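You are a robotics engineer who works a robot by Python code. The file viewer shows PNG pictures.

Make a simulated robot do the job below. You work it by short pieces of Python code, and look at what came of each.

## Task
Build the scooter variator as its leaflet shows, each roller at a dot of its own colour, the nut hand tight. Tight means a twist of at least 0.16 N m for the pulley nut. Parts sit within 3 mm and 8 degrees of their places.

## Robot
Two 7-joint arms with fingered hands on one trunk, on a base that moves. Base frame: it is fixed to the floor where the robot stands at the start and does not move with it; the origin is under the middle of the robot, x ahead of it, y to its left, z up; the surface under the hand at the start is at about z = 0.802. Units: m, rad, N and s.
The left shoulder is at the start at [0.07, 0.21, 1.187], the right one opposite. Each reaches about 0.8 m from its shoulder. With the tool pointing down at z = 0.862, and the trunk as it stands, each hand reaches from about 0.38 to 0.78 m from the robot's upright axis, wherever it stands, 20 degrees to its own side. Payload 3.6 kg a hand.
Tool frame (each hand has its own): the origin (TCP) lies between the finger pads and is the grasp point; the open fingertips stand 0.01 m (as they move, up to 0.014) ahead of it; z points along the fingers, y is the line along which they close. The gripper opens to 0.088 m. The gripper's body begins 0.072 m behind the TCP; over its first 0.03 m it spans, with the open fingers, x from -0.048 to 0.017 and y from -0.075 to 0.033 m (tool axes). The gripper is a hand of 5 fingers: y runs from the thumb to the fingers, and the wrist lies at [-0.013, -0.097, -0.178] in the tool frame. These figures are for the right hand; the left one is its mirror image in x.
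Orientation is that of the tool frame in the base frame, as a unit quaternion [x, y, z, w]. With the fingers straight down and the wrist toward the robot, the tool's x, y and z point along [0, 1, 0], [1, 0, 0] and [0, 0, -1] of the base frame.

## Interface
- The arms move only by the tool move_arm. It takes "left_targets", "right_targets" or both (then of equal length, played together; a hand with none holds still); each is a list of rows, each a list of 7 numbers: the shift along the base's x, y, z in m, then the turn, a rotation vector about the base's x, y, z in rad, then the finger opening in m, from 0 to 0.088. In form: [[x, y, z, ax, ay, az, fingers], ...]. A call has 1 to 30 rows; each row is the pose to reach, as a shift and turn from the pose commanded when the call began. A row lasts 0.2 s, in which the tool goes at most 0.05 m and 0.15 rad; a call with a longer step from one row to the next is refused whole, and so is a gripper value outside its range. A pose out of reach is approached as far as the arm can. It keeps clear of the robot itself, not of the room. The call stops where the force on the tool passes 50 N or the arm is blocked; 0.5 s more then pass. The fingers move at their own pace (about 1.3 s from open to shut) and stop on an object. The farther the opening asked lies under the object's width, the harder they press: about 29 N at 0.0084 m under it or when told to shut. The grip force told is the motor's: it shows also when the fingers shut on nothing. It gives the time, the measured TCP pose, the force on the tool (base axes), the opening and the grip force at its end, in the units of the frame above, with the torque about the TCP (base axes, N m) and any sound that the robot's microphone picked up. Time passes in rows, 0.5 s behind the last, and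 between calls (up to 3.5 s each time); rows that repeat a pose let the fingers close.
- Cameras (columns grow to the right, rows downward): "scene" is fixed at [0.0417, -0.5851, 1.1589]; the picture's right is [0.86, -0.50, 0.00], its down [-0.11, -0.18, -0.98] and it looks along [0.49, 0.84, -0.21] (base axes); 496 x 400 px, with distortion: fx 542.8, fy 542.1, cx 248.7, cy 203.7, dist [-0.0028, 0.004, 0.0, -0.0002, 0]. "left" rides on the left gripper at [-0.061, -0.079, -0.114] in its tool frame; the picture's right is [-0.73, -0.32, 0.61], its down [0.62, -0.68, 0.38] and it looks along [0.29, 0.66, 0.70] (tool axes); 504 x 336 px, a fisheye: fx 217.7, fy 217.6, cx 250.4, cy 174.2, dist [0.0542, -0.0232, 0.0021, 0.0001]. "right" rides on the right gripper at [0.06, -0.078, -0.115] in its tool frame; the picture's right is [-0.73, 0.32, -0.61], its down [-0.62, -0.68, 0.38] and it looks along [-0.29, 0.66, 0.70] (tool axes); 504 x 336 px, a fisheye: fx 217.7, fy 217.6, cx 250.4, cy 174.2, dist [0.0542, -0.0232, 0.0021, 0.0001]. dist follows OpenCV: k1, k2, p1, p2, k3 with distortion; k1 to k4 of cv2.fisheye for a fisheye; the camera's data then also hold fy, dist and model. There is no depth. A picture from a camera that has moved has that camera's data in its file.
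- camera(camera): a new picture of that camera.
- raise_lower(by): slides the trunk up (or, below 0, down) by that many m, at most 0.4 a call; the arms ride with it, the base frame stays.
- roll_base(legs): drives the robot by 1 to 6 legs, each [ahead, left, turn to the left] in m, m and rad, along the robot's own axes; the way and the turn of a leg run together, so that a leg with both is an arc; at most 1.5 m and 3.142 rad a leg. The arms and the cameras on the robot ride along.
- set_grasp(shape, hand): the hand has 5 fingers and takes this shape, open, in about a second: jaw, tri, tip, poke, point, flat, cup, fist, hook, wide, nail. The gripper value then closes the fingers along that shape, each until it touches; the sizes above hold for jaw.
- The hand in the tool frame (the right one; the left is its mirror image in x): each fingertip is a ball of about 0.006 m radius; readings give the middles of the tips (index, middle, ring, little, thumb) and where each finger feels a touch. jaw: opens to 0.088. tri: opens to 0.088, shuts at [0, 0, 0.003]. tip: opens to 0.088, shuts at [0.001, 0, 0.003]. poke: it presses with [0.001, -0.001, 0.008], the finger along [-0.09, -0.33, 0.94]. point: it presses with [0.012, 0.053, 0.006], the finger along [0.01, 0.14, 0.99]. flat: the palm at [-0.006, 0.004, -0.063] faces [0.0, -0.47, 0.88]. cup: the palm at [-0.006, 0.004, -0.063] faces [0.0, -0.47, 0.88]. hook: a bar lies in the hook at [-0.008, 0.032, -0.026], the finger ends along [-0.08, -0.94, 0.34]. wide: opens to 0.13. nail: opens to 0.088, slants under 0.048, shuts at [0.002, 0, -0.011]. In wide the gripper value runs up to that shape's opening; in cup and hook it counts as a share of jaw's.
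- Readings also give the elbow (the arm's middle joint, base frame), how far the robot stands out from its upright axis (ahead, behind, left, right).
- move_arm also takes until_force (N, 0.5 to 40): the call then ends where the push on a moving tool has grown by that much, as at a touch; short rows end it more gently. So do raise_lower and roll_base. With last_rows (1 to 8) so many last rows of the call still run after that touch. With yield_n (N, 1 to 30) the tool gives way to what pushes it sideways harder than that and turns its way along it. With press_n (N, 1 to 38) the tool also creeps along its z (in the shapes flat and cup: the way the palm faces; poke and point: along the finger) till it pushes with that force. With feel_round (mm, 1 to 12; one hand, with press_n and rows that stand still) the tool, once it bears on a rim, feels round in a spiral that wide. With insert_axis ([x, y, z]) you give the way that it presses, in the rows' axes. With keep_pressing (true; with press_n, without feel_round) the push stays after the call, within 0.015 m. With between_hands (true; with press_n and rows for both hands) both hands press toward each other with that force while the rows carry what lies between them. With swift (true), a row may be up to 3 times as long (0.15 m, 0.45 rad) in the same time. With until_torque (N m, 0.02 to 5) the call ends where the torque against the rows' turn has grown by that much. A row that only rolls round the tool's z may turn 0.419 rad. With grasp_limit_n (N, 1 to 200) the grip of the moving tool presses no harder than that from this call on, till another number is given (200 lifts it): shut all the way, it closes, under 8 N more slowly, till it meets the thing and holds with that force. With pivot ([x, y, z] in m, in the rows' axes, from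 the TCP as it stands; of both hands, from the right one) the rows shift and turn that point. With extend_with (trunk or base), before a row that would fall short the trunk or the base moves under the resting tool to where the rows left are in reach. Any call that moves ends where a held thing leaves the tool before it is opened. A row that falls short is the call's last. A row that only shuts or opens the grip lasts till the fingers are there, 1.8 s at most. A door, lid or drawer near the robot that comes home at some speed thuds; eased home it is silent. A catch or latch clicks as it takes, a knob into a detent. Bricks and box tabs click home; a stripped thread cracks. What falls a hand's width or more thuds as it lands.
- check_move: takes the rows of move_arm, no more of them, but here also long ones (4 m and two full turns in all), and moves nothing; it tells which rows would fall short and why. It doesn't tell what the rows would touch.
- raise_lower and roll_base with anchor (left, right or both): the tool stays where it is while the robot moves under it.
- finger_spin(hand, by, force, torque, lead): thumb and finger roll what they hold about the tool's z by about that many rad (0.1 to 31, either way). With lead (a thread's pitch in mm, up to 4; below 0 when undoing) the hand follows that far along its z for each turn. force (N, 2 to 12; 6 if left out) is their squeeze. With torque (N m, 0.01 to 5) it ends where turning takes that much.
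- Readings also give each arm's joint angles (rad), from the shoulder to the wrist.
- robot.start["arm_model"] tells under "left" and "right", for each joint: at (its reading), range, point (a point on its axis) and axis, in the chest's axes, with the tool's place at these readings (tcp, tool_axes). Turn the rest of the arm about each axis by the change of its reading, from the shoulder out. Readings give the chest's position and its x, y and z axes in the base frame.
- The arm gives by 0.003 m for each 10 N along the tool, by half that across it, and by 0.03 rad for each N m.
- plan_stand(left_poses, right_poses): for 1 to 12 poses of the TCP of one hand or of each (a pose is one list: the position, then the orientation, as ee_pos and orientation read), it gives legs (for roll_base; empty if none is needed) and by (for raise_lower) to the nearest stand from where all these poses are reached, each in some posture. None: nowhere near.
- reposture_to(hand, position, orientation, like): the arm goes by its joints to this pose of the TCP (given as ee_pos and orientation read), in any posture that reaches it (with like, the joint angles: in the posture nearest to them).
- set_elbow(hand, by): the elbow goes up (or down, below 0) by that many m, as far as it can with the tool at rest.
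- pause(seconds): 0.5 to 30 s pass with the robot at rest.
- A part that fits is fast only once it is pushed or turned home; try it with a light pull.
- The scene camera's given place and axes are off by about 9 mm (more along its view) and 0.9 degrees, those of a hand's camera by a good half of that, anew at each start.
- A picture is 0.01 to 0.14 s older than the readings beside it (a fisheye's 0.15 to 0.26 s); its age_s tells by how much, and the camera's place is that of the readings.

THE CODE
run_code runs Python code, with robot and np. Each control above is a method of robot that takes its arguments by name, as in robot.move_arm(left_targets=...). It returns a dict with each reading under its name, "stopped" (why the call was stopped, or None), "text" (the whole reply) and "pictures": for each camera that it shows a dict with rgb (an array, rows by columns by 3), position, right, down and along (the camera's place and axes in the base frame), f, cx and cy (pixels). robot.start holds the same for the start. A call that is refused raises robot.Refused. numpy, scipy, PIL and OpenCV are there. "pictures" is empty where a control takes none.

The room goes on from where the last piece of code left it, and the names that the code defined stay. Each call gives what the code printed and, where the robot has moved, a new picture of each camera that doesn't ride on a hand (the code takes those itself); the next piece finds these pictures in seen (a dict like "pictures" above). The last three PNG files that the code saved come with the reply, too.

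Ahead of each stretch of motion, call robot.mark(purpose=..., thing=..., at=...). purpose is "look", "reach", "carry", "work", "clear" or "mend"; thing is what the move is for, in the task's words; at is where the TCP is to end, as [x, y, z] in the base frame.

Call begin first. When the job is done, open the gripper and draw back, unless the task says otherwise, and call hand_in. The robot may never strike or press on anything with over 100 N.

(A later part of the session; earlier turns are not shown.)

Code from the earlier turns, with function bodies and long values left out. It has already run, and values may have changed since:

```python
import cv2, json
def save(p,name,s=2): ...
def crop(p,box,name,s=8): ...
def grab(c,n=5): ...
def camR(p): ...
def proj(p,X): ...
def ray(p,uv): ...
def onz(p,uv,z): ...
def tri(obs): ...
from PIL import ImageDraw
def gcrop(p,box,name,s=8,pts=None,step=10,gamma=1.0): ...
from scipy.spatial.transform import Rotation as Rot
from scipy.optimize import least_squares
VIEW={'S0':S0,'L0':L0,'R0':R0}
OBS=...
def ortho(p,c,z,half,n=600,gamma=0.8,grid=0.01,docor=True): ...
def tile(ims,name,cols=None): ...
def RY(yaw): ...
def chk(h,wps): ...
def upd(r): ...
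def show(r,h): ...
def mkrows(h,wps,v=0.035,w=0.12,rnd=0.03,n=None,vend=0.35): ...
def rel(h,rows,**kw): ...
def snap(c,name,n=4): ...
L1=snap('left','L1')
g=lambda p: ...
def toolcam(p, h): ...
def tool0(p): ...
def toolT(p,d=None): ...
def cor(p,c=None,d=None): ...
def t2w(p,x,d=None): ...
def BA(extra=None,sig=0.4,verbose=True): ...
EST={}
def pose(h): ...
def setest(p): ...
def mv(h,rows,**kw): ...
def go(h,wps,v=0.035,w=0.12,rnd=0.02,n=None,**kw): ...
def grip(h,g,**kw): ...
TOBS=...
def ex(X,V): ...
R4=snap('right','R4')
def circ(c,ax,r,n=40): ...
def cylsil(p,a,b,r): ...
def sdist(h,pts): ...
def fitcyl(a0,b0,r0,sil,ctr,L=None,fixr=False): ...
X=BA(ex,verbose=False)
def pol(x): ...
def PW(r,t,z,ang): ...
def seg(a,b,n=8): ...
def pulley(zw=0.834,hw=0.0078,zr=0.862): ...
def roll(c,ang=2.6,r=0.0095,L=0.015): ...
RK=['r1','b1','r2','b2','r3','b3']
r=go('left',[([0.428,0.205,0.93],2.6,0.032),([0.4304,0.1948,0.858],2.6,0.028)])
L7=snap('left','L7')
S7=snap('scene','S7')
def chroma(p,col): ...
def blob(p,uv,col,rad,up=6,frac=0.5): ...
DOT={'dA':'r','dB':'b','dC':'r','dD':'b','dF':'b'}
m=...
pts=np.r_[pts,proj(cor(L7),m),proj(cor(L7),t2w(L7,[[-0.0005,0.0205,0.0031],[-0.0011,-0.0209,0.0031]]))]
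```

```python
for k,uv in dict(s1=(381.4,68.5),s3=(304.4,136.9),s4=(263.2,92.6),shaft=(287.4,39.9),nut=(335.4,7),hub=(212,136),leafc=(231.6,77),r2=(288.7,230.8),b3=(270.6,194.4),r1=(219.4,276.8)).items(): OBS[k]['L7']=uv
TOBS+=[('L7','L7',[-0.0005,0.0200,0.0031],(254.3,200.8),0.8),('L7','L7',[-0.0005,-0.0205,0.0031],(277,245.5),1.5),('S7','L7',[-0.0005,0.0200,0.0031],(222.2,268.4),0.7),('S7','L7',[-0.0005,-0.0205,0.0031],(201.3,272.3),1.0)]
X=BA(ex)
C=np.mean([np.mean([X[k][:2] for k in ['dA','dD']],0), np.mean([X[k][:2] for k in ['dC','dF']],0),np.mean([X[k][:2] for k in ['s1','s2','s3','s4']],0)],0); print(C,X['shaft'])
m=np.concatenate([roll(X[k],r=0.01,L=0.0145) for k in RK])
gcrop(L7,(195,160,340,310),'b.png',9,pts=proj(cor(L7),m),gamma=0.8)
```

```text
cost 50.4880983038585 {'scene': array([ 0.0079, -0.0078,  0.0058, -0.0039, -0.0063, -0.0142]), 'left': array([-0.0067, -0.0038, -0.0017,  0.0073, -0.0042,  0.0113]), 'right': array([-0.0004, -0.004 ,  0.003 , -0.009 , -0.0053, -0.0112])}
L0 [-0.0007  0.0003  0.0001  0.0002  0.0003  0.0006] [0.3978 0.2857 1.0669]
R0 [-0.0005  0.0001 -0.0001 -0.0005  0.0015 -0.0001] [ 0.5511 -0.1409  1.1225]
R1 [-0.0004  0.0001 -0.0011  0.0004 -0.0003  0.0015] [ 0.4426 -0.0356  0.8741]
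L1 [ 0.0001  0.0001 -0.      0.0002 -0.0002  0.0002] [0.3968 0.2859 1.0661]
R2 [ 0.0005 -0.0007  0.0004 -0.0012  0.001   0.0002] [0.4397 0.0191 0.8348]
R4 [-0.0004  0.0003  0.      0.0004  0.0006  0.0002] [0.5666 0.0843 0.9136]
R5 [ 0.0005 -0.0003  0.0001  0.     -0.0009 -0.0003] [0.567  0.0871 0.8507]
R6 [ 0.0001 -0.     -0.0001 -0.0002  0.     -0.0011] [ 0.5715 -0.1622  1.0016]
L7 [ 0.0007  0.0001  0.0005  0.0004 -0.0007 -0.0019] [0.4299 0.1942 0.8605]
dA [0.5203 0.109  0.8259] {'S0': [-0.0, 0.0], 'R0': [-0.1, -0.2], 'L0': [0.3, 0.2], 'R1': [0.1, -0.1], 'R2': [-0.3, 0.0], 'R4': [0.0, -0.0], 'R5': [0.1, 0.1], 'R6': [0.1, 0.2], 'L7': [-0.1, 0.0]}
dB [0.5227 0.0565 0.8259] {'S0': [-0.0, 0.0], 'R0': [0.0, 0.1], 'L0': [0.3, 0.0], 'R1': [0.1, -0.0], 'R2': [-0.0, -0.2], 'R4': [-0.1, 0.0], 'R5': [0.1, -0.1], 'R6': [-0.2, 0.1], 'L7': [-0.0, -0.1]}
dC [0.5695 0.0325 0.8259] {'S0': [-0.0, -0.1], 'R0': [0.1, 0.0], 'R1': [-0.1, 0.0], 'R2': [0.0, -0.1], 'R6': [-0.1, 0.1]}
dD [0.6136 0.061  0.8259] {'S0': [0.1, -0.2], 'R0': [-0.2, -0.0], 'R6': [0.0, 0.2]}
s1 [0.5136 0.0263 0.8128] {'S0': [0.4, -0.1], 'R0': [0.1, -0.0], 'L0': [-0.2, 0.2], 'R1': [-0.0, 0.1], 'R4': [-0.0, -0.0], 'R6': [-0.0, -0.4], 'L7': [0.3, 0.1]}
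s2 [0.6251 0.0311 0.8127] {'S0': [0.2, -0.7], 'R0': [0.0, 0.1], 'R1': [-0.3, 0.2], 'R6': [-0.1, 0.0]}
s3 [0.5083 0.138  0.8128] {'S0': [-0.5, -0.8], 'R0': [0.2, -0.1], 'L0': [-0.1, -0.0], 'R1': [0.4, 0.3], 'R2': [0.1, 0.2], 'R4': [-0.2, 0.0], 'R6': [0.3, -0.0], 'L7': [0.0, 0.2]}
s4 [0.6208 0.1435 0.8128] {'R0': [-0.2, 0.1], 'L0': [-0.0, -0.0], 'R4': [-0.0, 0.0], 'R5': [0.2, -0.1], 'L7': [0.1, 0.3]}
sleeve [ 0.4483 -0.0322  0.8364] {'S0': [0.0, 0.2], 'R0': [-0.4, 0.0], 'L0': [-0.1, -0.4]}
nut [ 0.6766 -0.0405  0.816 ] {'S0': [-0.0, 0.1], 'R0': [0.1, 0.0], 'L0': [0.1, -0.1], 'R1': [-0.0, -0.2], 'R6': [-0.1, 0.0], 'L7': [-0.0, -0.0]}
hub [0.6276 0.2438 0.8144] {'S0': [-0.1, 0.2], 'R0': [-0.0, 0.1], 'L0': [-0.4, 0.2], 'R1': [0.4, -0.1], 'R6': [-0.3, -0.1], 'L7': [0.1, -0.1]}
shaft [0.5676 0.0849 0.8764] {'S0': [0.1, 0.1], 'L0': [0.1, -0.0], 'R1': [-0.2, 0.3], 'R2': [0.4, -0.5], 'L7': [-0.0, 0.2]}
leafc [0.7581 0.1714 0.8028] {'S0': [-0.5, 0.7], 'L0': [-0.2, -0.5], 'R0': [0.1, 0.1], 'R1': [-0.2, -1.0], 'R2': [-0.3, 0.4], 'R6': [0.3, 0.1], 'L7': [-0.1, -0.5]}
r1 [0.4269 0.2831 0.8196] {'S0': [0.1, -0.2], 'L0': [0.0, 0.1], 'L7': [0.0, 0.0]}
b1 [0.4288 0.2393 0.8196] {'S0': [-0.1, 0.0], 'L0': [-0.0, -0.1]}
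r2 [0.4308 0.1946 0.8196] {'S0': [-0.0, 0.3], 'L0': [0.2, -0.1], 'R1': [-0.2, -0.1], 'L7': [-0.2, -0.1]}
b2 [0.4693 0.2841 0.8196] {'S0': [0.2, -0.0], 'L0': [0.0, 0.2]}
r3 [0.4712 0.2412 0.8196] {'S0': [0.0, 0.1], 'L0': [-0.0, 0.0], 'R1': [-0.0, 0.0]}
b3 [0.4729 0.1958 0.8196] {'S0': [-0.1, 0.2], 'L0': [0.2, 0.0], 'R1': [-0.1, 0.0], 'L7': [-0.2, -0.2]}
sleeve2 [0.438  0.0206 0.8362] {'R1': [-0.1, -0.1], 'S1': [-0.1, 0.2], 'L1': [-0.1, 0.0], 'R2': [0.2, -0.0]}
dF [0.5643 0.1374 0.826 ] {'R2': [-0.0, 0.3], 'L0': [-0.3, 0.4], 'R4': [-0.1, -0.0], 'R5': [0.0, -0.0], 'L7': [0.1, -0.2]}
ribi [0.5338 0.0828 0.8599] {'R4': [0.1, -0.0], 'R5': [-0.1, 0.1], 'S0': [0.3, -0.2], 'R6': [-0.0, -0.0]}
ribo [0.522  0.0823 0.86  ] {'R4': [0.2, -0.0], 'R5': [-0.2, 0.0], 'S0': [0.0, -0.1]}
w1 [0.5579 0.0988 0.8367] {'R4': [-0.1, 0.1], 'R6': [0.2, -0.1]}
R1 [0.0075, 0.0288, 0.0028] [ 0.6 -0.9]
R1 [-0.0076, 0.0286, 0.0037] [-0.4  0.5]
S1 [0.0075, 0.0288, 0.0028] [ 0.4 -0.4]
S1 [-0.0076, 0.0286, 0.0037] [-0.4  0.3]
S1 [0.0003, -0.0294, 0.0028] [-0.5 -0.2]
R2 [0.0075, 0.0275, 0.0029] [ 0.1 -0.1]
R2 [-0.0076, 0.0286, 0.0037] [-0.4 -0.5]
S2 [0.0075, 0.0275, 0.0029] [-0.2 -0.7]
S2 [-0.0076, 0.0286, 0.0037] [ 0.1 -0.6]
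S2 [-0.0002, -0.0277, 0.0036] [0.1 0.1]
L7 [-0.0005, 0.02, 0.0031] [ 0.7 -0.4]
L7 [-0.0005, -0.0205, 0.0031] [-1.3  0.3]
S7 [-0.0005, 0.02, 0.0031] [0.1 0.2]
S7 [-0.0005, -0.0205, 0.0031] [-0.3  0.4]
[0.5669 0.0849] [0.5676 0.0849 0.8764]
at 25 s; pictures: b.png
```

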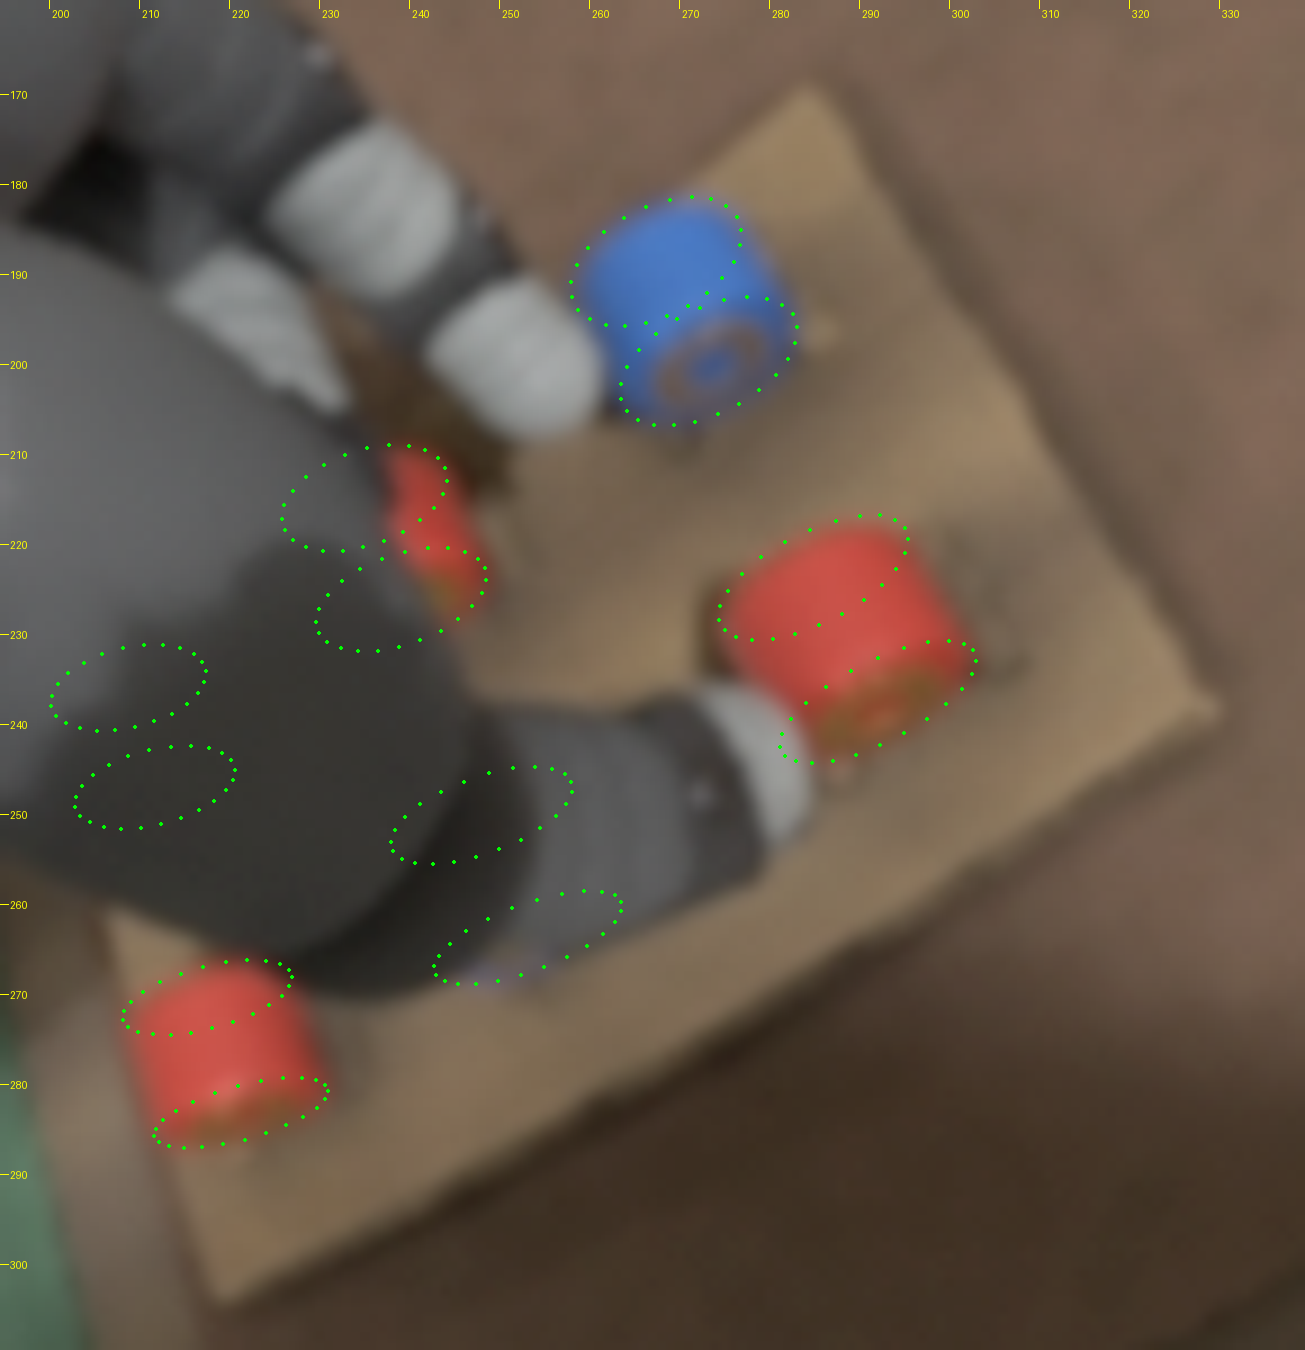

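```python
A0=2.8
def dirv(a): return np.array([np.cos(np.radians(a)),np.sin(np.radians(a)),0])
def pickpt(k,s,din=0.0035,up=0.0035): return X[k]+(s*din+0.0005)*dirv(A0+90)+[0,0,up+0.003]
setest(L7)
tp=pickpt('r2',+1); print(tp)
r=go('left',[(tp+[0,0,0.015],A0,0.026),(tp,A0,0.025)],v=0.016,rnd=0.008)
def locate(p,feats,verbose=True):
    # refine the tool pose of a hand view from known marks
    def res(d):
        q=cor(p,None,d); o=list(d/np.array([.0008,.0008,.0008,.002,.002,.002]))
        for x,uv in feats: o+=list((proj(q,x)[0]-uv)/0.35)
        return o
    s=least_squares(res,np.zeros(6),x_scale=1e-3,loss='soft_l1',f_scale=2); p['d']=s.x
    if verbose: print('locate d',s.x,'res',np.round(s.fun[6:]*0.35,1),'tcp',toolT(p)[0])
def dots(p,keys,rad=9):
    o=[]
    for k in keys:
        uv=proj(cor(p),X[k])[0]; c,_=blob(p,uv,DOT[k],rad); o.append((X[k],c))
    return o
L8=snap('left','L8');S8=snap('scene','S8')
locate(L8,dots(L8,['dA','dB','dF'],7))
m=np.concatenate([roll(X[k],r=0.01,L=0.014) for k in RK])
tile([gcrop(L8,(215,170,315,270),None,8,pts=proj(cor(L8),m),gamma=0.8),gcrop(S8,(185,255,245,310),None,14,gamma=0.8)],'a.png')
P_,R_=toolT(L8); print(R_.T@(X['r2']-P_))
```

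```text
[0.4306 0.1986 0.8261]
   meas-cmd mm [-1.2  1.7 -1.1] rot [ 0.0014 -0.0014  0.0049]
left t 25.9 stop None pos [0.4303 0.1991 0.8257] yaw 2.9 z [ 0.0004  0.0004 -1.    ] F [-0.5, -0.7, -0.2] T [0.01, -0.03, -0.01] gap 0.0247 grip 0.0
    left_fingertips: [[0.0003, 0.0187, 0.0033], [0.0064, -0.0026, -0.0406], [0.0212, -0.0063, -0.0463], [0.0296, -0.0067, -0.0517], [0.0004, -0.0194, 0.0027]]
    left joints allow a turn about the tool's z of: [4.189, -0.175]
locate d [ 0.0005 -0.0009  0.0017 -0.0009 -0.0007 -0.0001] res [-0.  -0.1  0.  -0.2 -0.   0. ] tcp [0.4306 0.1986 0.8263]
[-0.0041  0.0001  0.0068]
at 26 s; pictures: scene, a.png
```

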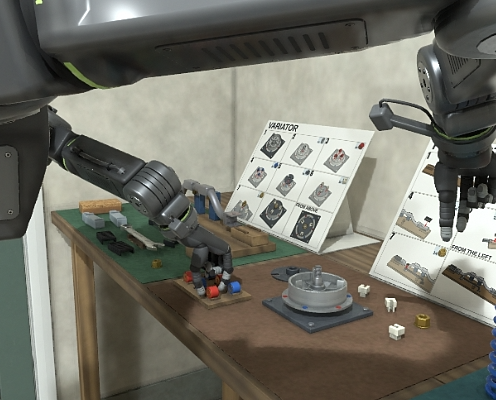

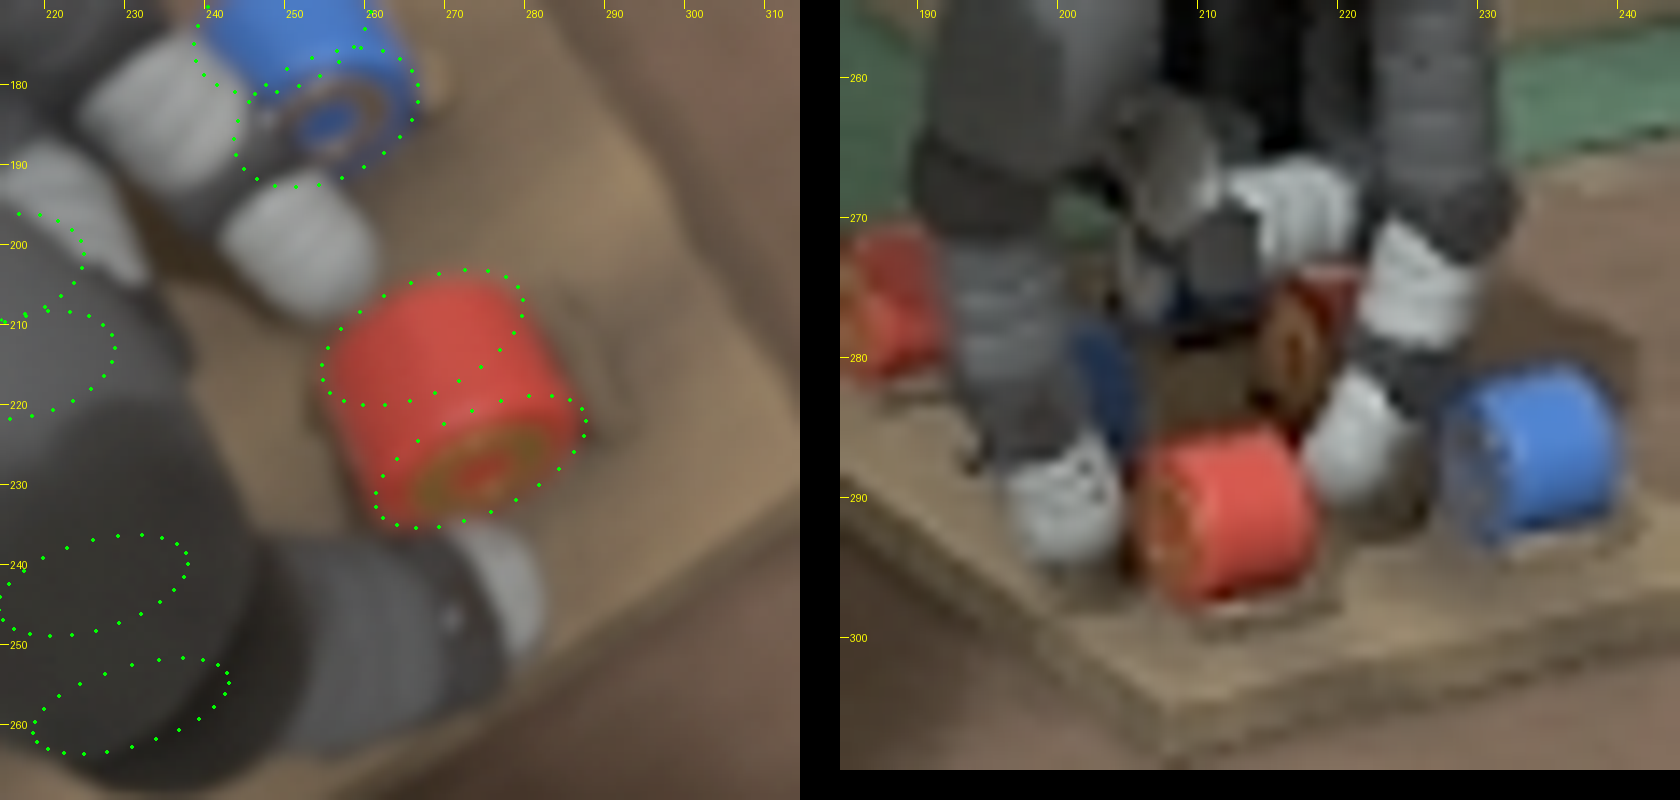

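```python
setest(L8)
r=grip('left',0.0,grasp_limit_n=8)
L9=snap('left','L9');S9=snap('scene','S9')
locate(L9,dots(L9,['dA','dB','dF'],7))
tile([gcrop(L9,(215,170,315,270),None,8,pts=proj(cor(L9),m),gamma=0.8),gcrop(S9,(185,255,245,310),None,14,gamma=0.8)],'a.png')
```

```text
meas-cmd mm [-1.7  1.4 -1. ] rot [0.0015 0.0006 0.0016]
left t 27.6 stop None pos [0.4301 0.199  0.826 ] yaw 3.0 z [ 0.0018  0.0004 -1.    ] F [0.5, 0.3, 0.2] T [0.0, -0.01, -0.01] gap 0.0112 grip 8.2
    left_mean force: [-0.06, 0.11, 0.03]
    left_fingertips: [[0.0001, 0.0107, 0.0037], [0.0073, -0.0028, -0.0449], [0.0209, -0.006, -0.0511], [0.0306, -0.0072, -0.0559], [0.0001, -0.0116, 0.0026]]
    left_touch: [[-0.0003, 0.0067, 0.0025], -, -, -, [0.0003, -0.0075, 0.002]]
    right_mean force: [-0.09, 0.06, 0.26]
    left joints allow a turn about the tool's z of: [4.189, -0.175]
locate d [ 0.0003 -0.0005  0.0007 -0.0005 -0.0003 -0.0001] res [-0.  -0.1 -0.  -0.1  0.  -0. ] tcp [0.4299 0.1987 0.8255]
at 28 s; pictures: scene, a.png
```

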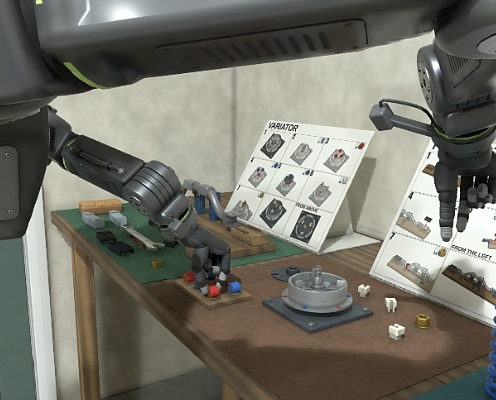

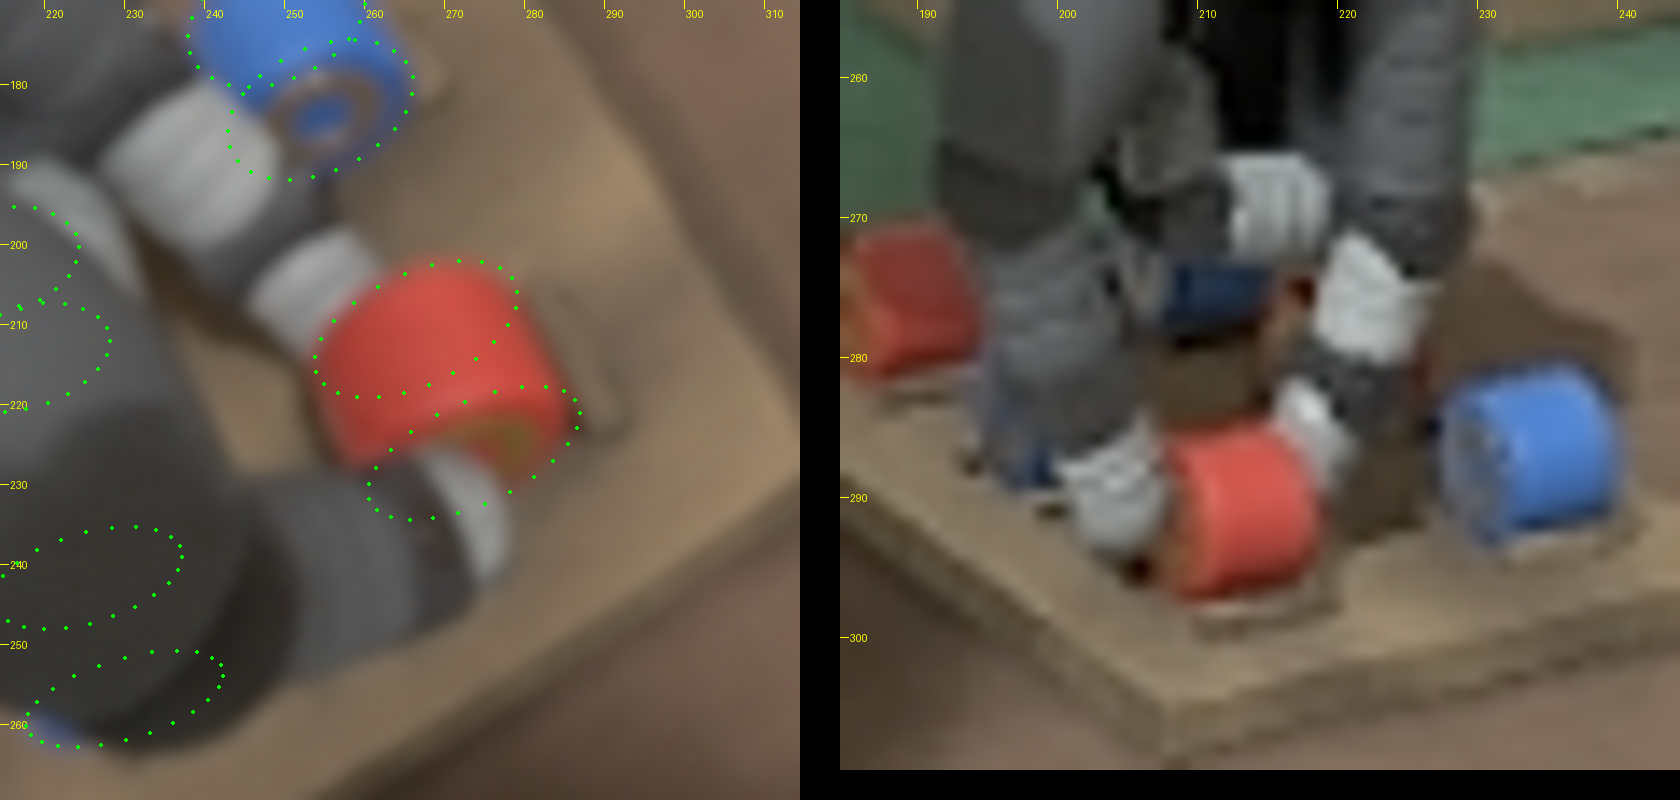

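```python
setest(L9)
def place_pt(th,yaw,off,r=0.0265,z=0.84,t=0): return PW(r,t,z,th)-RY(yaw).apply(off)
off=np.array([-0.004,0.0,0.006])
th=A0-90; yaw=A0
tp=place_pt(th,yaw,off,z=0.868); P_=pose('left')[0]
robot.mark(purpose='carry',thing='red roller',at=list(place_pt(th,yaw,off)))
r=go('left',[(P_+[0,0,0.04],A0),([0.48,0.145,0.915],A0),([tp[0],tp[1],0.915],yaw),(tp,yaw)],v=0.03,rnd=0.018)
La=snap('left','La');Sa=snap('scene','Sa');Ra=snap('right','Ra')
m=pulley(zw=0.8355,hw=0.0083,zr=0.86)
gcrop(La,(170,120,350,300),'a.png',7,gamma=0.7,pts=proj(cor(La),m))
tile([gcrop(Ra,(60,40,160,135),None,8,gamma=0.8),gcrop(Sa,(285,235,365,315),None,10,gamma=0.8)],'b.png')
```

```text
meas-cmd mm [-0.4 -0.7 -0.4] rot [0.0013 0.0043 0.0007]
left t 30.6 stop None pos [0.5679 0.0622 0.8739] yaw 2.8 z [-0.0013  0.0004 -1.    ] F [0.6, -0.7, -0.8] T [0.0, 0.04, -0.01] gap 0.0112 grip 8.1
    left_fingertips: [[0.0001, 0.0107, 0.0037], [0.0066, -0.0013, -0.0503], [0.0213, -0.004, -0.0545], [0.0315, -0.0052, -0.0591], [0.0001, -0.0116, 0.0026]]
    left_touch: [[0.0001, 0.0069, 0.0031], -, -, -, [0.0001, -0.008, 0.0021]]
    left joints allow a turn about the tool's z of: [0.873, -1.396]
at 31 s; pictures: scene, a.png, b.png
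```

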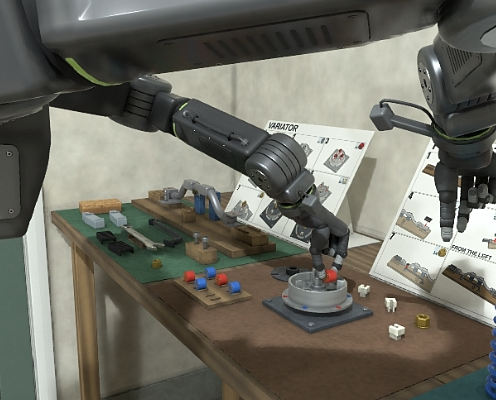

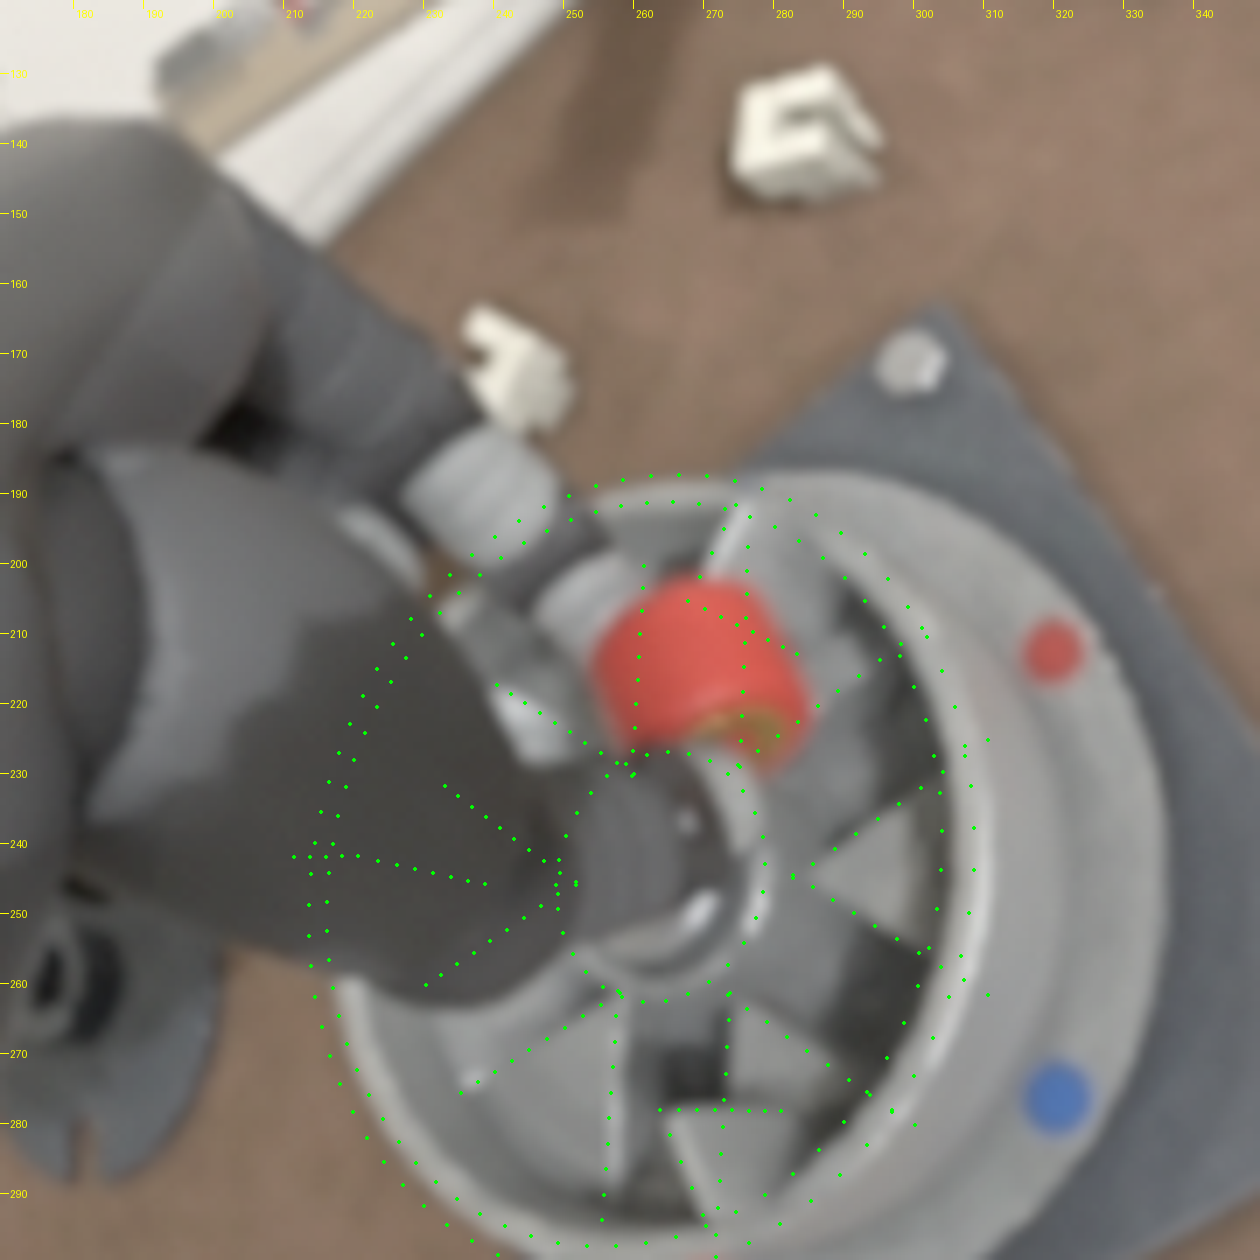

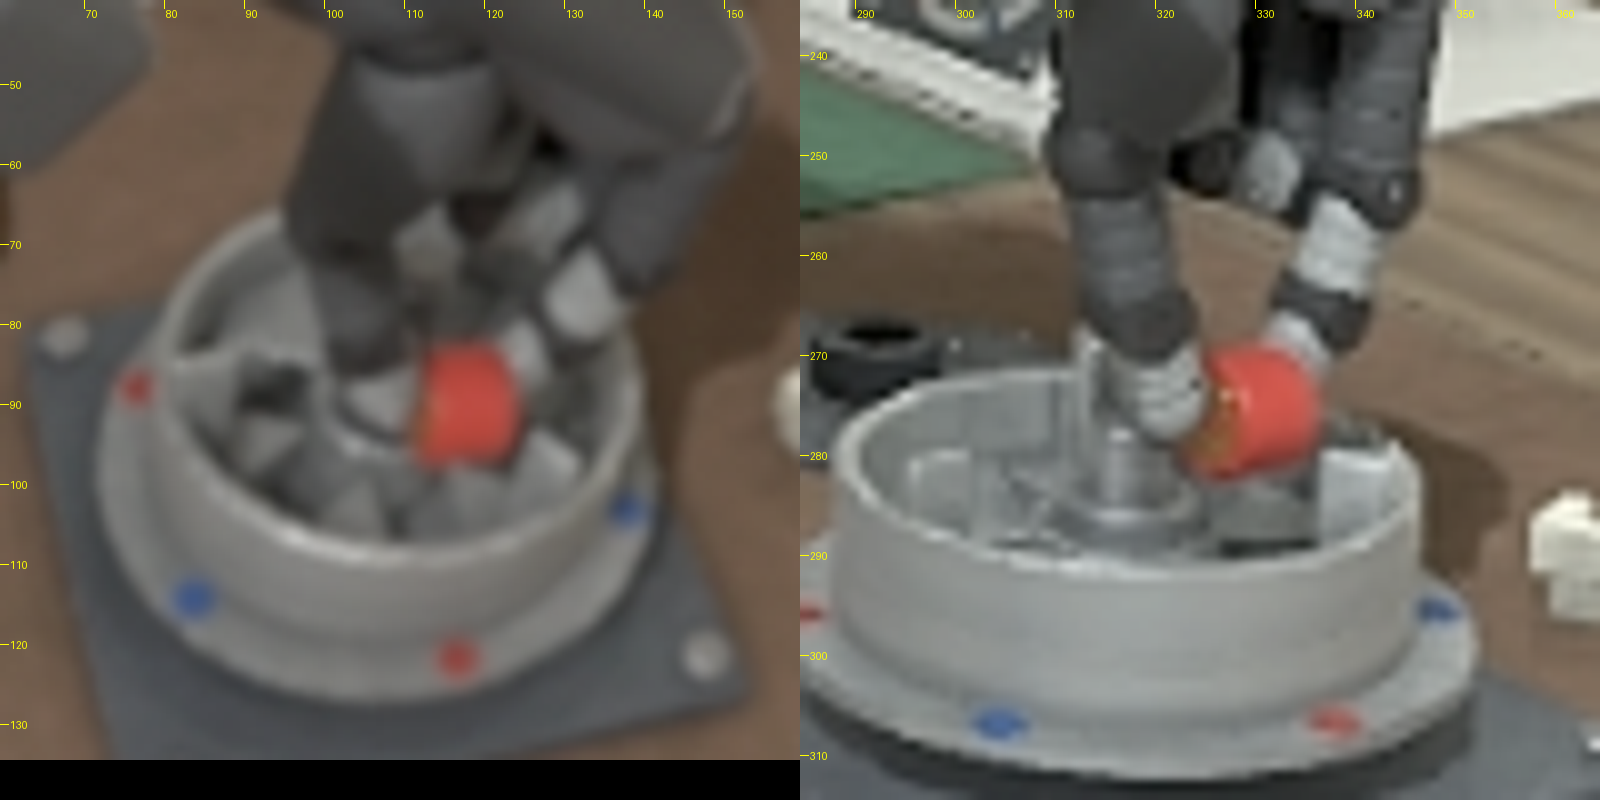

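```python
def blob2(p,uv,col,rad,up=4,frac=0.45):
    u0,v0=int(max(0,uv[0]-rad)),int(max(0,uv[1]-rad)); c=chroma(p,col)[v0:int(uv[1]+rad+1),u0:int(uv[0]+rad+1)]
    c=cv2.resize(c,None,fx=up,fy=up,interpolation=cv2.INTER_CUBIC)
    hi=np.percentile(c,88); lo=np.percentile(c,30); m=(c>lo+frac*(hi-lo)).astype(np.uint8)
    cs,_=cv2.findContours(m,cv2.RETR_EXTERNAL,cv2.CHAIN_APPROX_NONE)
    k=max(cs,key=lambda q:cv2.contourArea(q)/(1+np.sum(((q[:,0].mean(0)+.5)/up-.5+[u0,v0]-uv)**2)/rad**2*8))
    hl=cv2.convexHull(k); k=k[:,0]
    keep=np.array([cv2.pointPolygonTest(hl,(float(a),float(b)),True)<0.5*up for a,b in k])
    k=k[keep]; k=k[::max(1,len(k)//40)]
    return (k+.5)/up-.5+[u0,v0]
def fitroll(views,c0,yaw0,col,name='a.png',r=0.0099,L=0.0138,z=None):
    Q=[cor(p) for p in views]; pts=[]
    for p,q in zip(views,Q):
        uv=proj(q,c0)[0]; rad=0.0175/np.linalg.norm(c0-q['position'])*q['f']*1.1; pts.append(blob2(p,uv,col,rad))
    def ends(x):
        ax=dirv(yaw0+x[3]*1000)*np.cos(np.radians(x[4]*1000))+np.array([0,0,np.sin(np.radians(x[4]*1000))]); return x[:3]+ax*L/2,x[:3]-ax*L/2
    def res(x):
        a,b=ends(x); o=[]; M=np.r_[circ(a,a-b,r,40),circ(b,a-b,r,40)]
        for q,pp in zip(Q,pts):
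            h=cv2.convexHull(proj(q,M).astype(np.float32)); o+=list(sdist(h,pp))
        o+=[x[3]*1000/8,x[4]*1000/8]
        if z is not None: o.append((x[2]-z)/0.0003)
        return np.array(o)
    J=lambda x:np.array([(res(x+e)-res(x-e))/2e-4 for e in np.eye(5)*1e-4]).T
    s=least_squares(res,np.r_[c0,0,0],jac=J,x_scale=1e-3,loss='soft_l1',f_scale=0.5)
    s=least_squares(res,s.x,jac=J,x_scale=1e-3,loss='cauchy',f_scale=0.4)
    a,b=ends(s.x); M=np.r_[circ(a,a-b,r,30),circ(b,a-b,r,30)]; ims=[]
    for p,q,pp in zip(views,Q,pts):
        uv=proj(q,s.x[:3])[0]; hw=28 if p['cam']=='left' else 20; sc=560//(2*hw); box=(int(uv[0])-hw,int(uv[1])-hw,int(uv[0])+hw,int(uv[1])+hw)
        im=gcrop(p,box,None,sc,pts=proj(q,M),gamma=0.75); d=ImageDraw.Draw(im)
        for u,v in pp: d.point(((u-box[0]+.5)*sc,(v-box[1]+.5)*sc),fill=(255,255,255))
        ims.append(im)
    tile(ims,name); print('roller',s.x[:3],'yaw %.1f pitch %.1f'%(yaw0+s.x[3]*1000,s.x[4]*1000),'med res %.2f'%np.median(np.abs(s.fun)))
    return s.x[:3],yaw0+s.x[3]*1000,s.x[4]*1000
def trk(x,th): d=np.array(x)[:2]-C; return np.round([1000*d@dirv(th)[:2],1000*d@dirv(th+90)[:2],1000*x[2]],1)
locate(La,dots(La,['dB','dC'],9)+[(X['s2'],(299.8,171))])
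locate(Ra,dots(Ra,['dA','dB','dC','dD'],6))
c,yw,pt=fitroll([La,Ra,Sa],t2w(La,off),A0,'r'); print(trk(c,th), toolT(La)[1].T@(c-toolT(La)[0]))
```

```text
locate d [-0.0001  0.0006  0.0002  0.0002  0.0005 -0.0005] res [-0.2  0.2 -0.1 -0.3  0.2  0.2] tcp [0.568  0.0618 0.8736]
locate d [-0.     -0.0002 -0.0004 -0.0007 -0.0001  0.0002] res [ 0.2  0.  -0.   0.1  0.1  0.1 -0.4 -0.1] tcp [ 0.5709 -0.1633  1.0009]
roller [0.569  0.0573 0.8692] yaw 1.1 pitch 0.8 med res 0.30
[ 27.7   0.7 869.2] [-0.0046  0.0008  0.0044]
at 31 s; pictures: a.png
```

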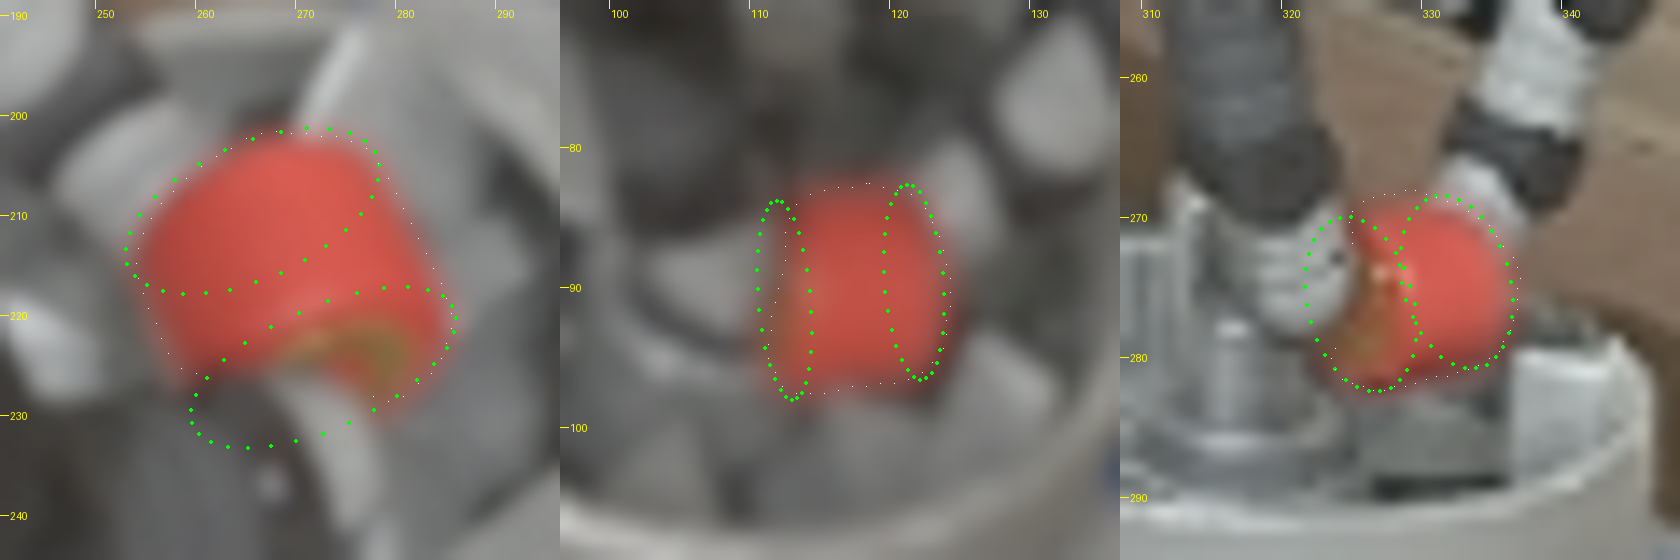

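```python
def lower(c,th,yaw_err,zc=0.8415,r=0.0264,h='left',f=3):
    P_,R_=pose(h); Rc=Rot.from_euler('z',yaw_err,degrees=True); o=Rc.apply(c-P_)
    a=PW(r,0,c[2]-0.005,th)-o; b=PW(r,0,zc,th)-o
    return go(h,[(a,Rc*R_),(b,None)],n=7,rnd=0.002,until_force=f)
setest(La)
r=lower(c,th,(A0-yw)*0.6)
Lb=snap('left','Lb');Sb=snap('scene','Sb');Rb=snap('right','Rb')
tile([gcrop(Lb,(215,165,325,275),None,7,gamma=0.7),gcrop(Rb,(60,40,160,135),None,8,gamma=0.8),gcrop(Sb,(285,235,365,315),None,10,gamma=0.8)],'b.png',2)
```

```text
left t 32.7 stop stopped in row 7 (left hand): the force on the tool changed by as much as was asked; the commanded pose now lies on the row's line, as far along as the tool got pos [0.5678 0.0644 0.8496] yaw 3.9 z [-0.0072  0.004  -1.    ] F [0.0, -0.1, 1.0] T [0.02, 0.04, 0.02] gap 0.0112 grip 7.7
    left_fingertips: [[0.0001, 0.0107, 0.0037], [0.0066, -0.0013, -0.0503], [0.0213, -0.004, -0.0545], [0.0315, -0.0052, -0.0591], [0.0001, -0.0116, 0.0026]]
    left_touch: [[0.0002, 0.007, 0.0025], -, -, -, [0.0005, -0.008, 0.0014]]
    left joints allow a turn about the tool's z of: [0.873, -1.396]
    stopped in row 7 (left hand): the force on the tool changed by as much as was asked; the commanded pose now lies on the row's line, as far along as the tool got
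at 33 s; pictures: scene, b.png
```

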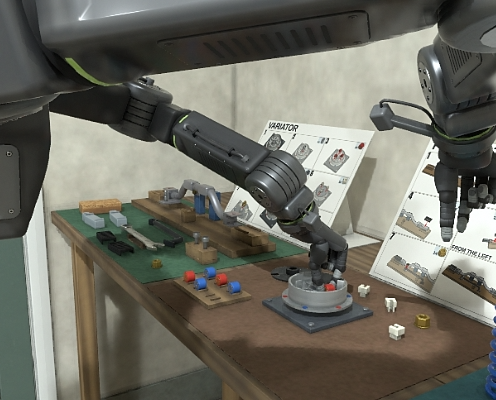

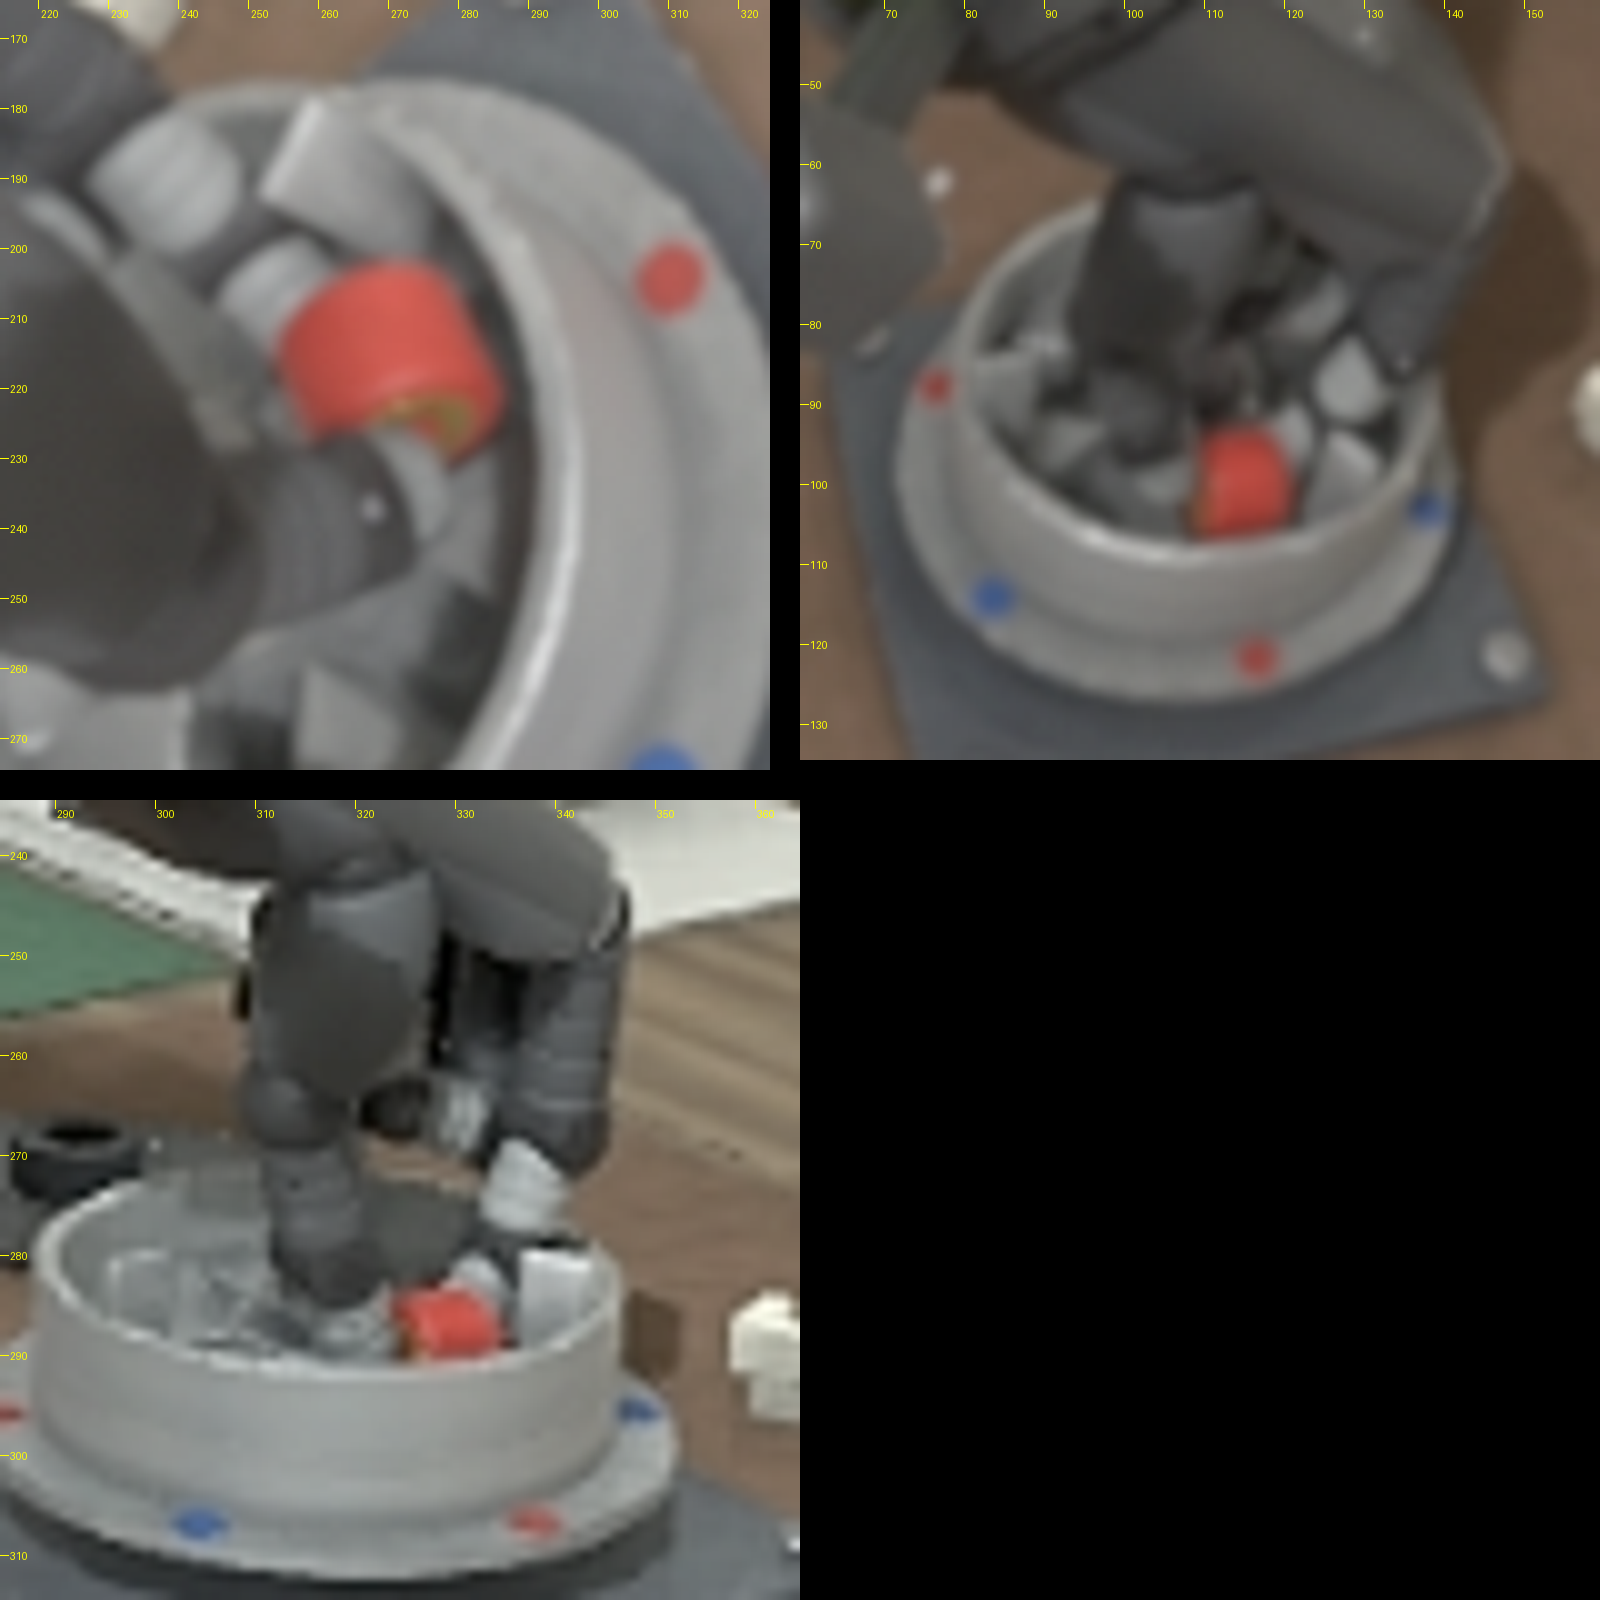

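```python
locate(Lb,dots(Lb,['dB','dC'],10))
locate(Rb,dots(Rb,['dA','dB','dC','dD'],6))
off2=toolT(La)[1].T@(c-toolT(La)[0])
print(trk(t2w(Lb,off2),th), trk(toolT(Lb)[0],th))
c2,yw2,pt2=fitroll([Lb,Rb,Sb],t2w(Lb,off2),A0,'r'); print(trk(c2,th), toolT(Lb)[1].T@(c2-toolT(Lb)[0]))
m=pulley(zw=0.8355,hw=0.0083,zr=0.86)
locate(La,dots(La,['dB','dC'],9)+[(X['s2'],(299.8,171))])
tile([gcrop(Lb,(215,165,335,300),None,7,gamma=0.7,pts=proj(cor(Lb),m)),gcrop(La,(215,165,335,300),None,7,gamma=0.7,pts=proj(cor(La),m))],'b.png')
tile([ortho(La,C,0.8355,0.05,750),ortho(R4,C,0.8355,0.05,750)],'c.png')
```

```text
locate d [ 0.0004 -0.001   0.0002 -0.0001  0.     -0.0001] res [-0.1  0.1  0.1 -0.2] tcp [0.5682 0.0635 0.8493]
locate d [ 0.     -0.0003 -0.0005 -0.001  -0.0002  0.0003] res [ 0.2  0.1  0.   0.1  0.1  0.  -0.4 -0.2] tcp [ 0.571  -0.1633  1.0008]
[ 26.    1.1 844.9] [ 21.5   0.2 849.3]
roller [0.5687 0.0584 0.8456] yaw 1.1 pitch 2.1 med res 0.45
[ 26.5   0.4 845.6] [-0.005   0.0002  0.0036]
locate d [-0.0001  0.0006  0.0002  0.0002  0.0005 -0.0005] res [-0.2  0.2 -0.1 -0.3  0.2  0.2] tcp [0.568  0.0618 0.8736]
at 33 s; pictures: a.png, b.png, c.png
```

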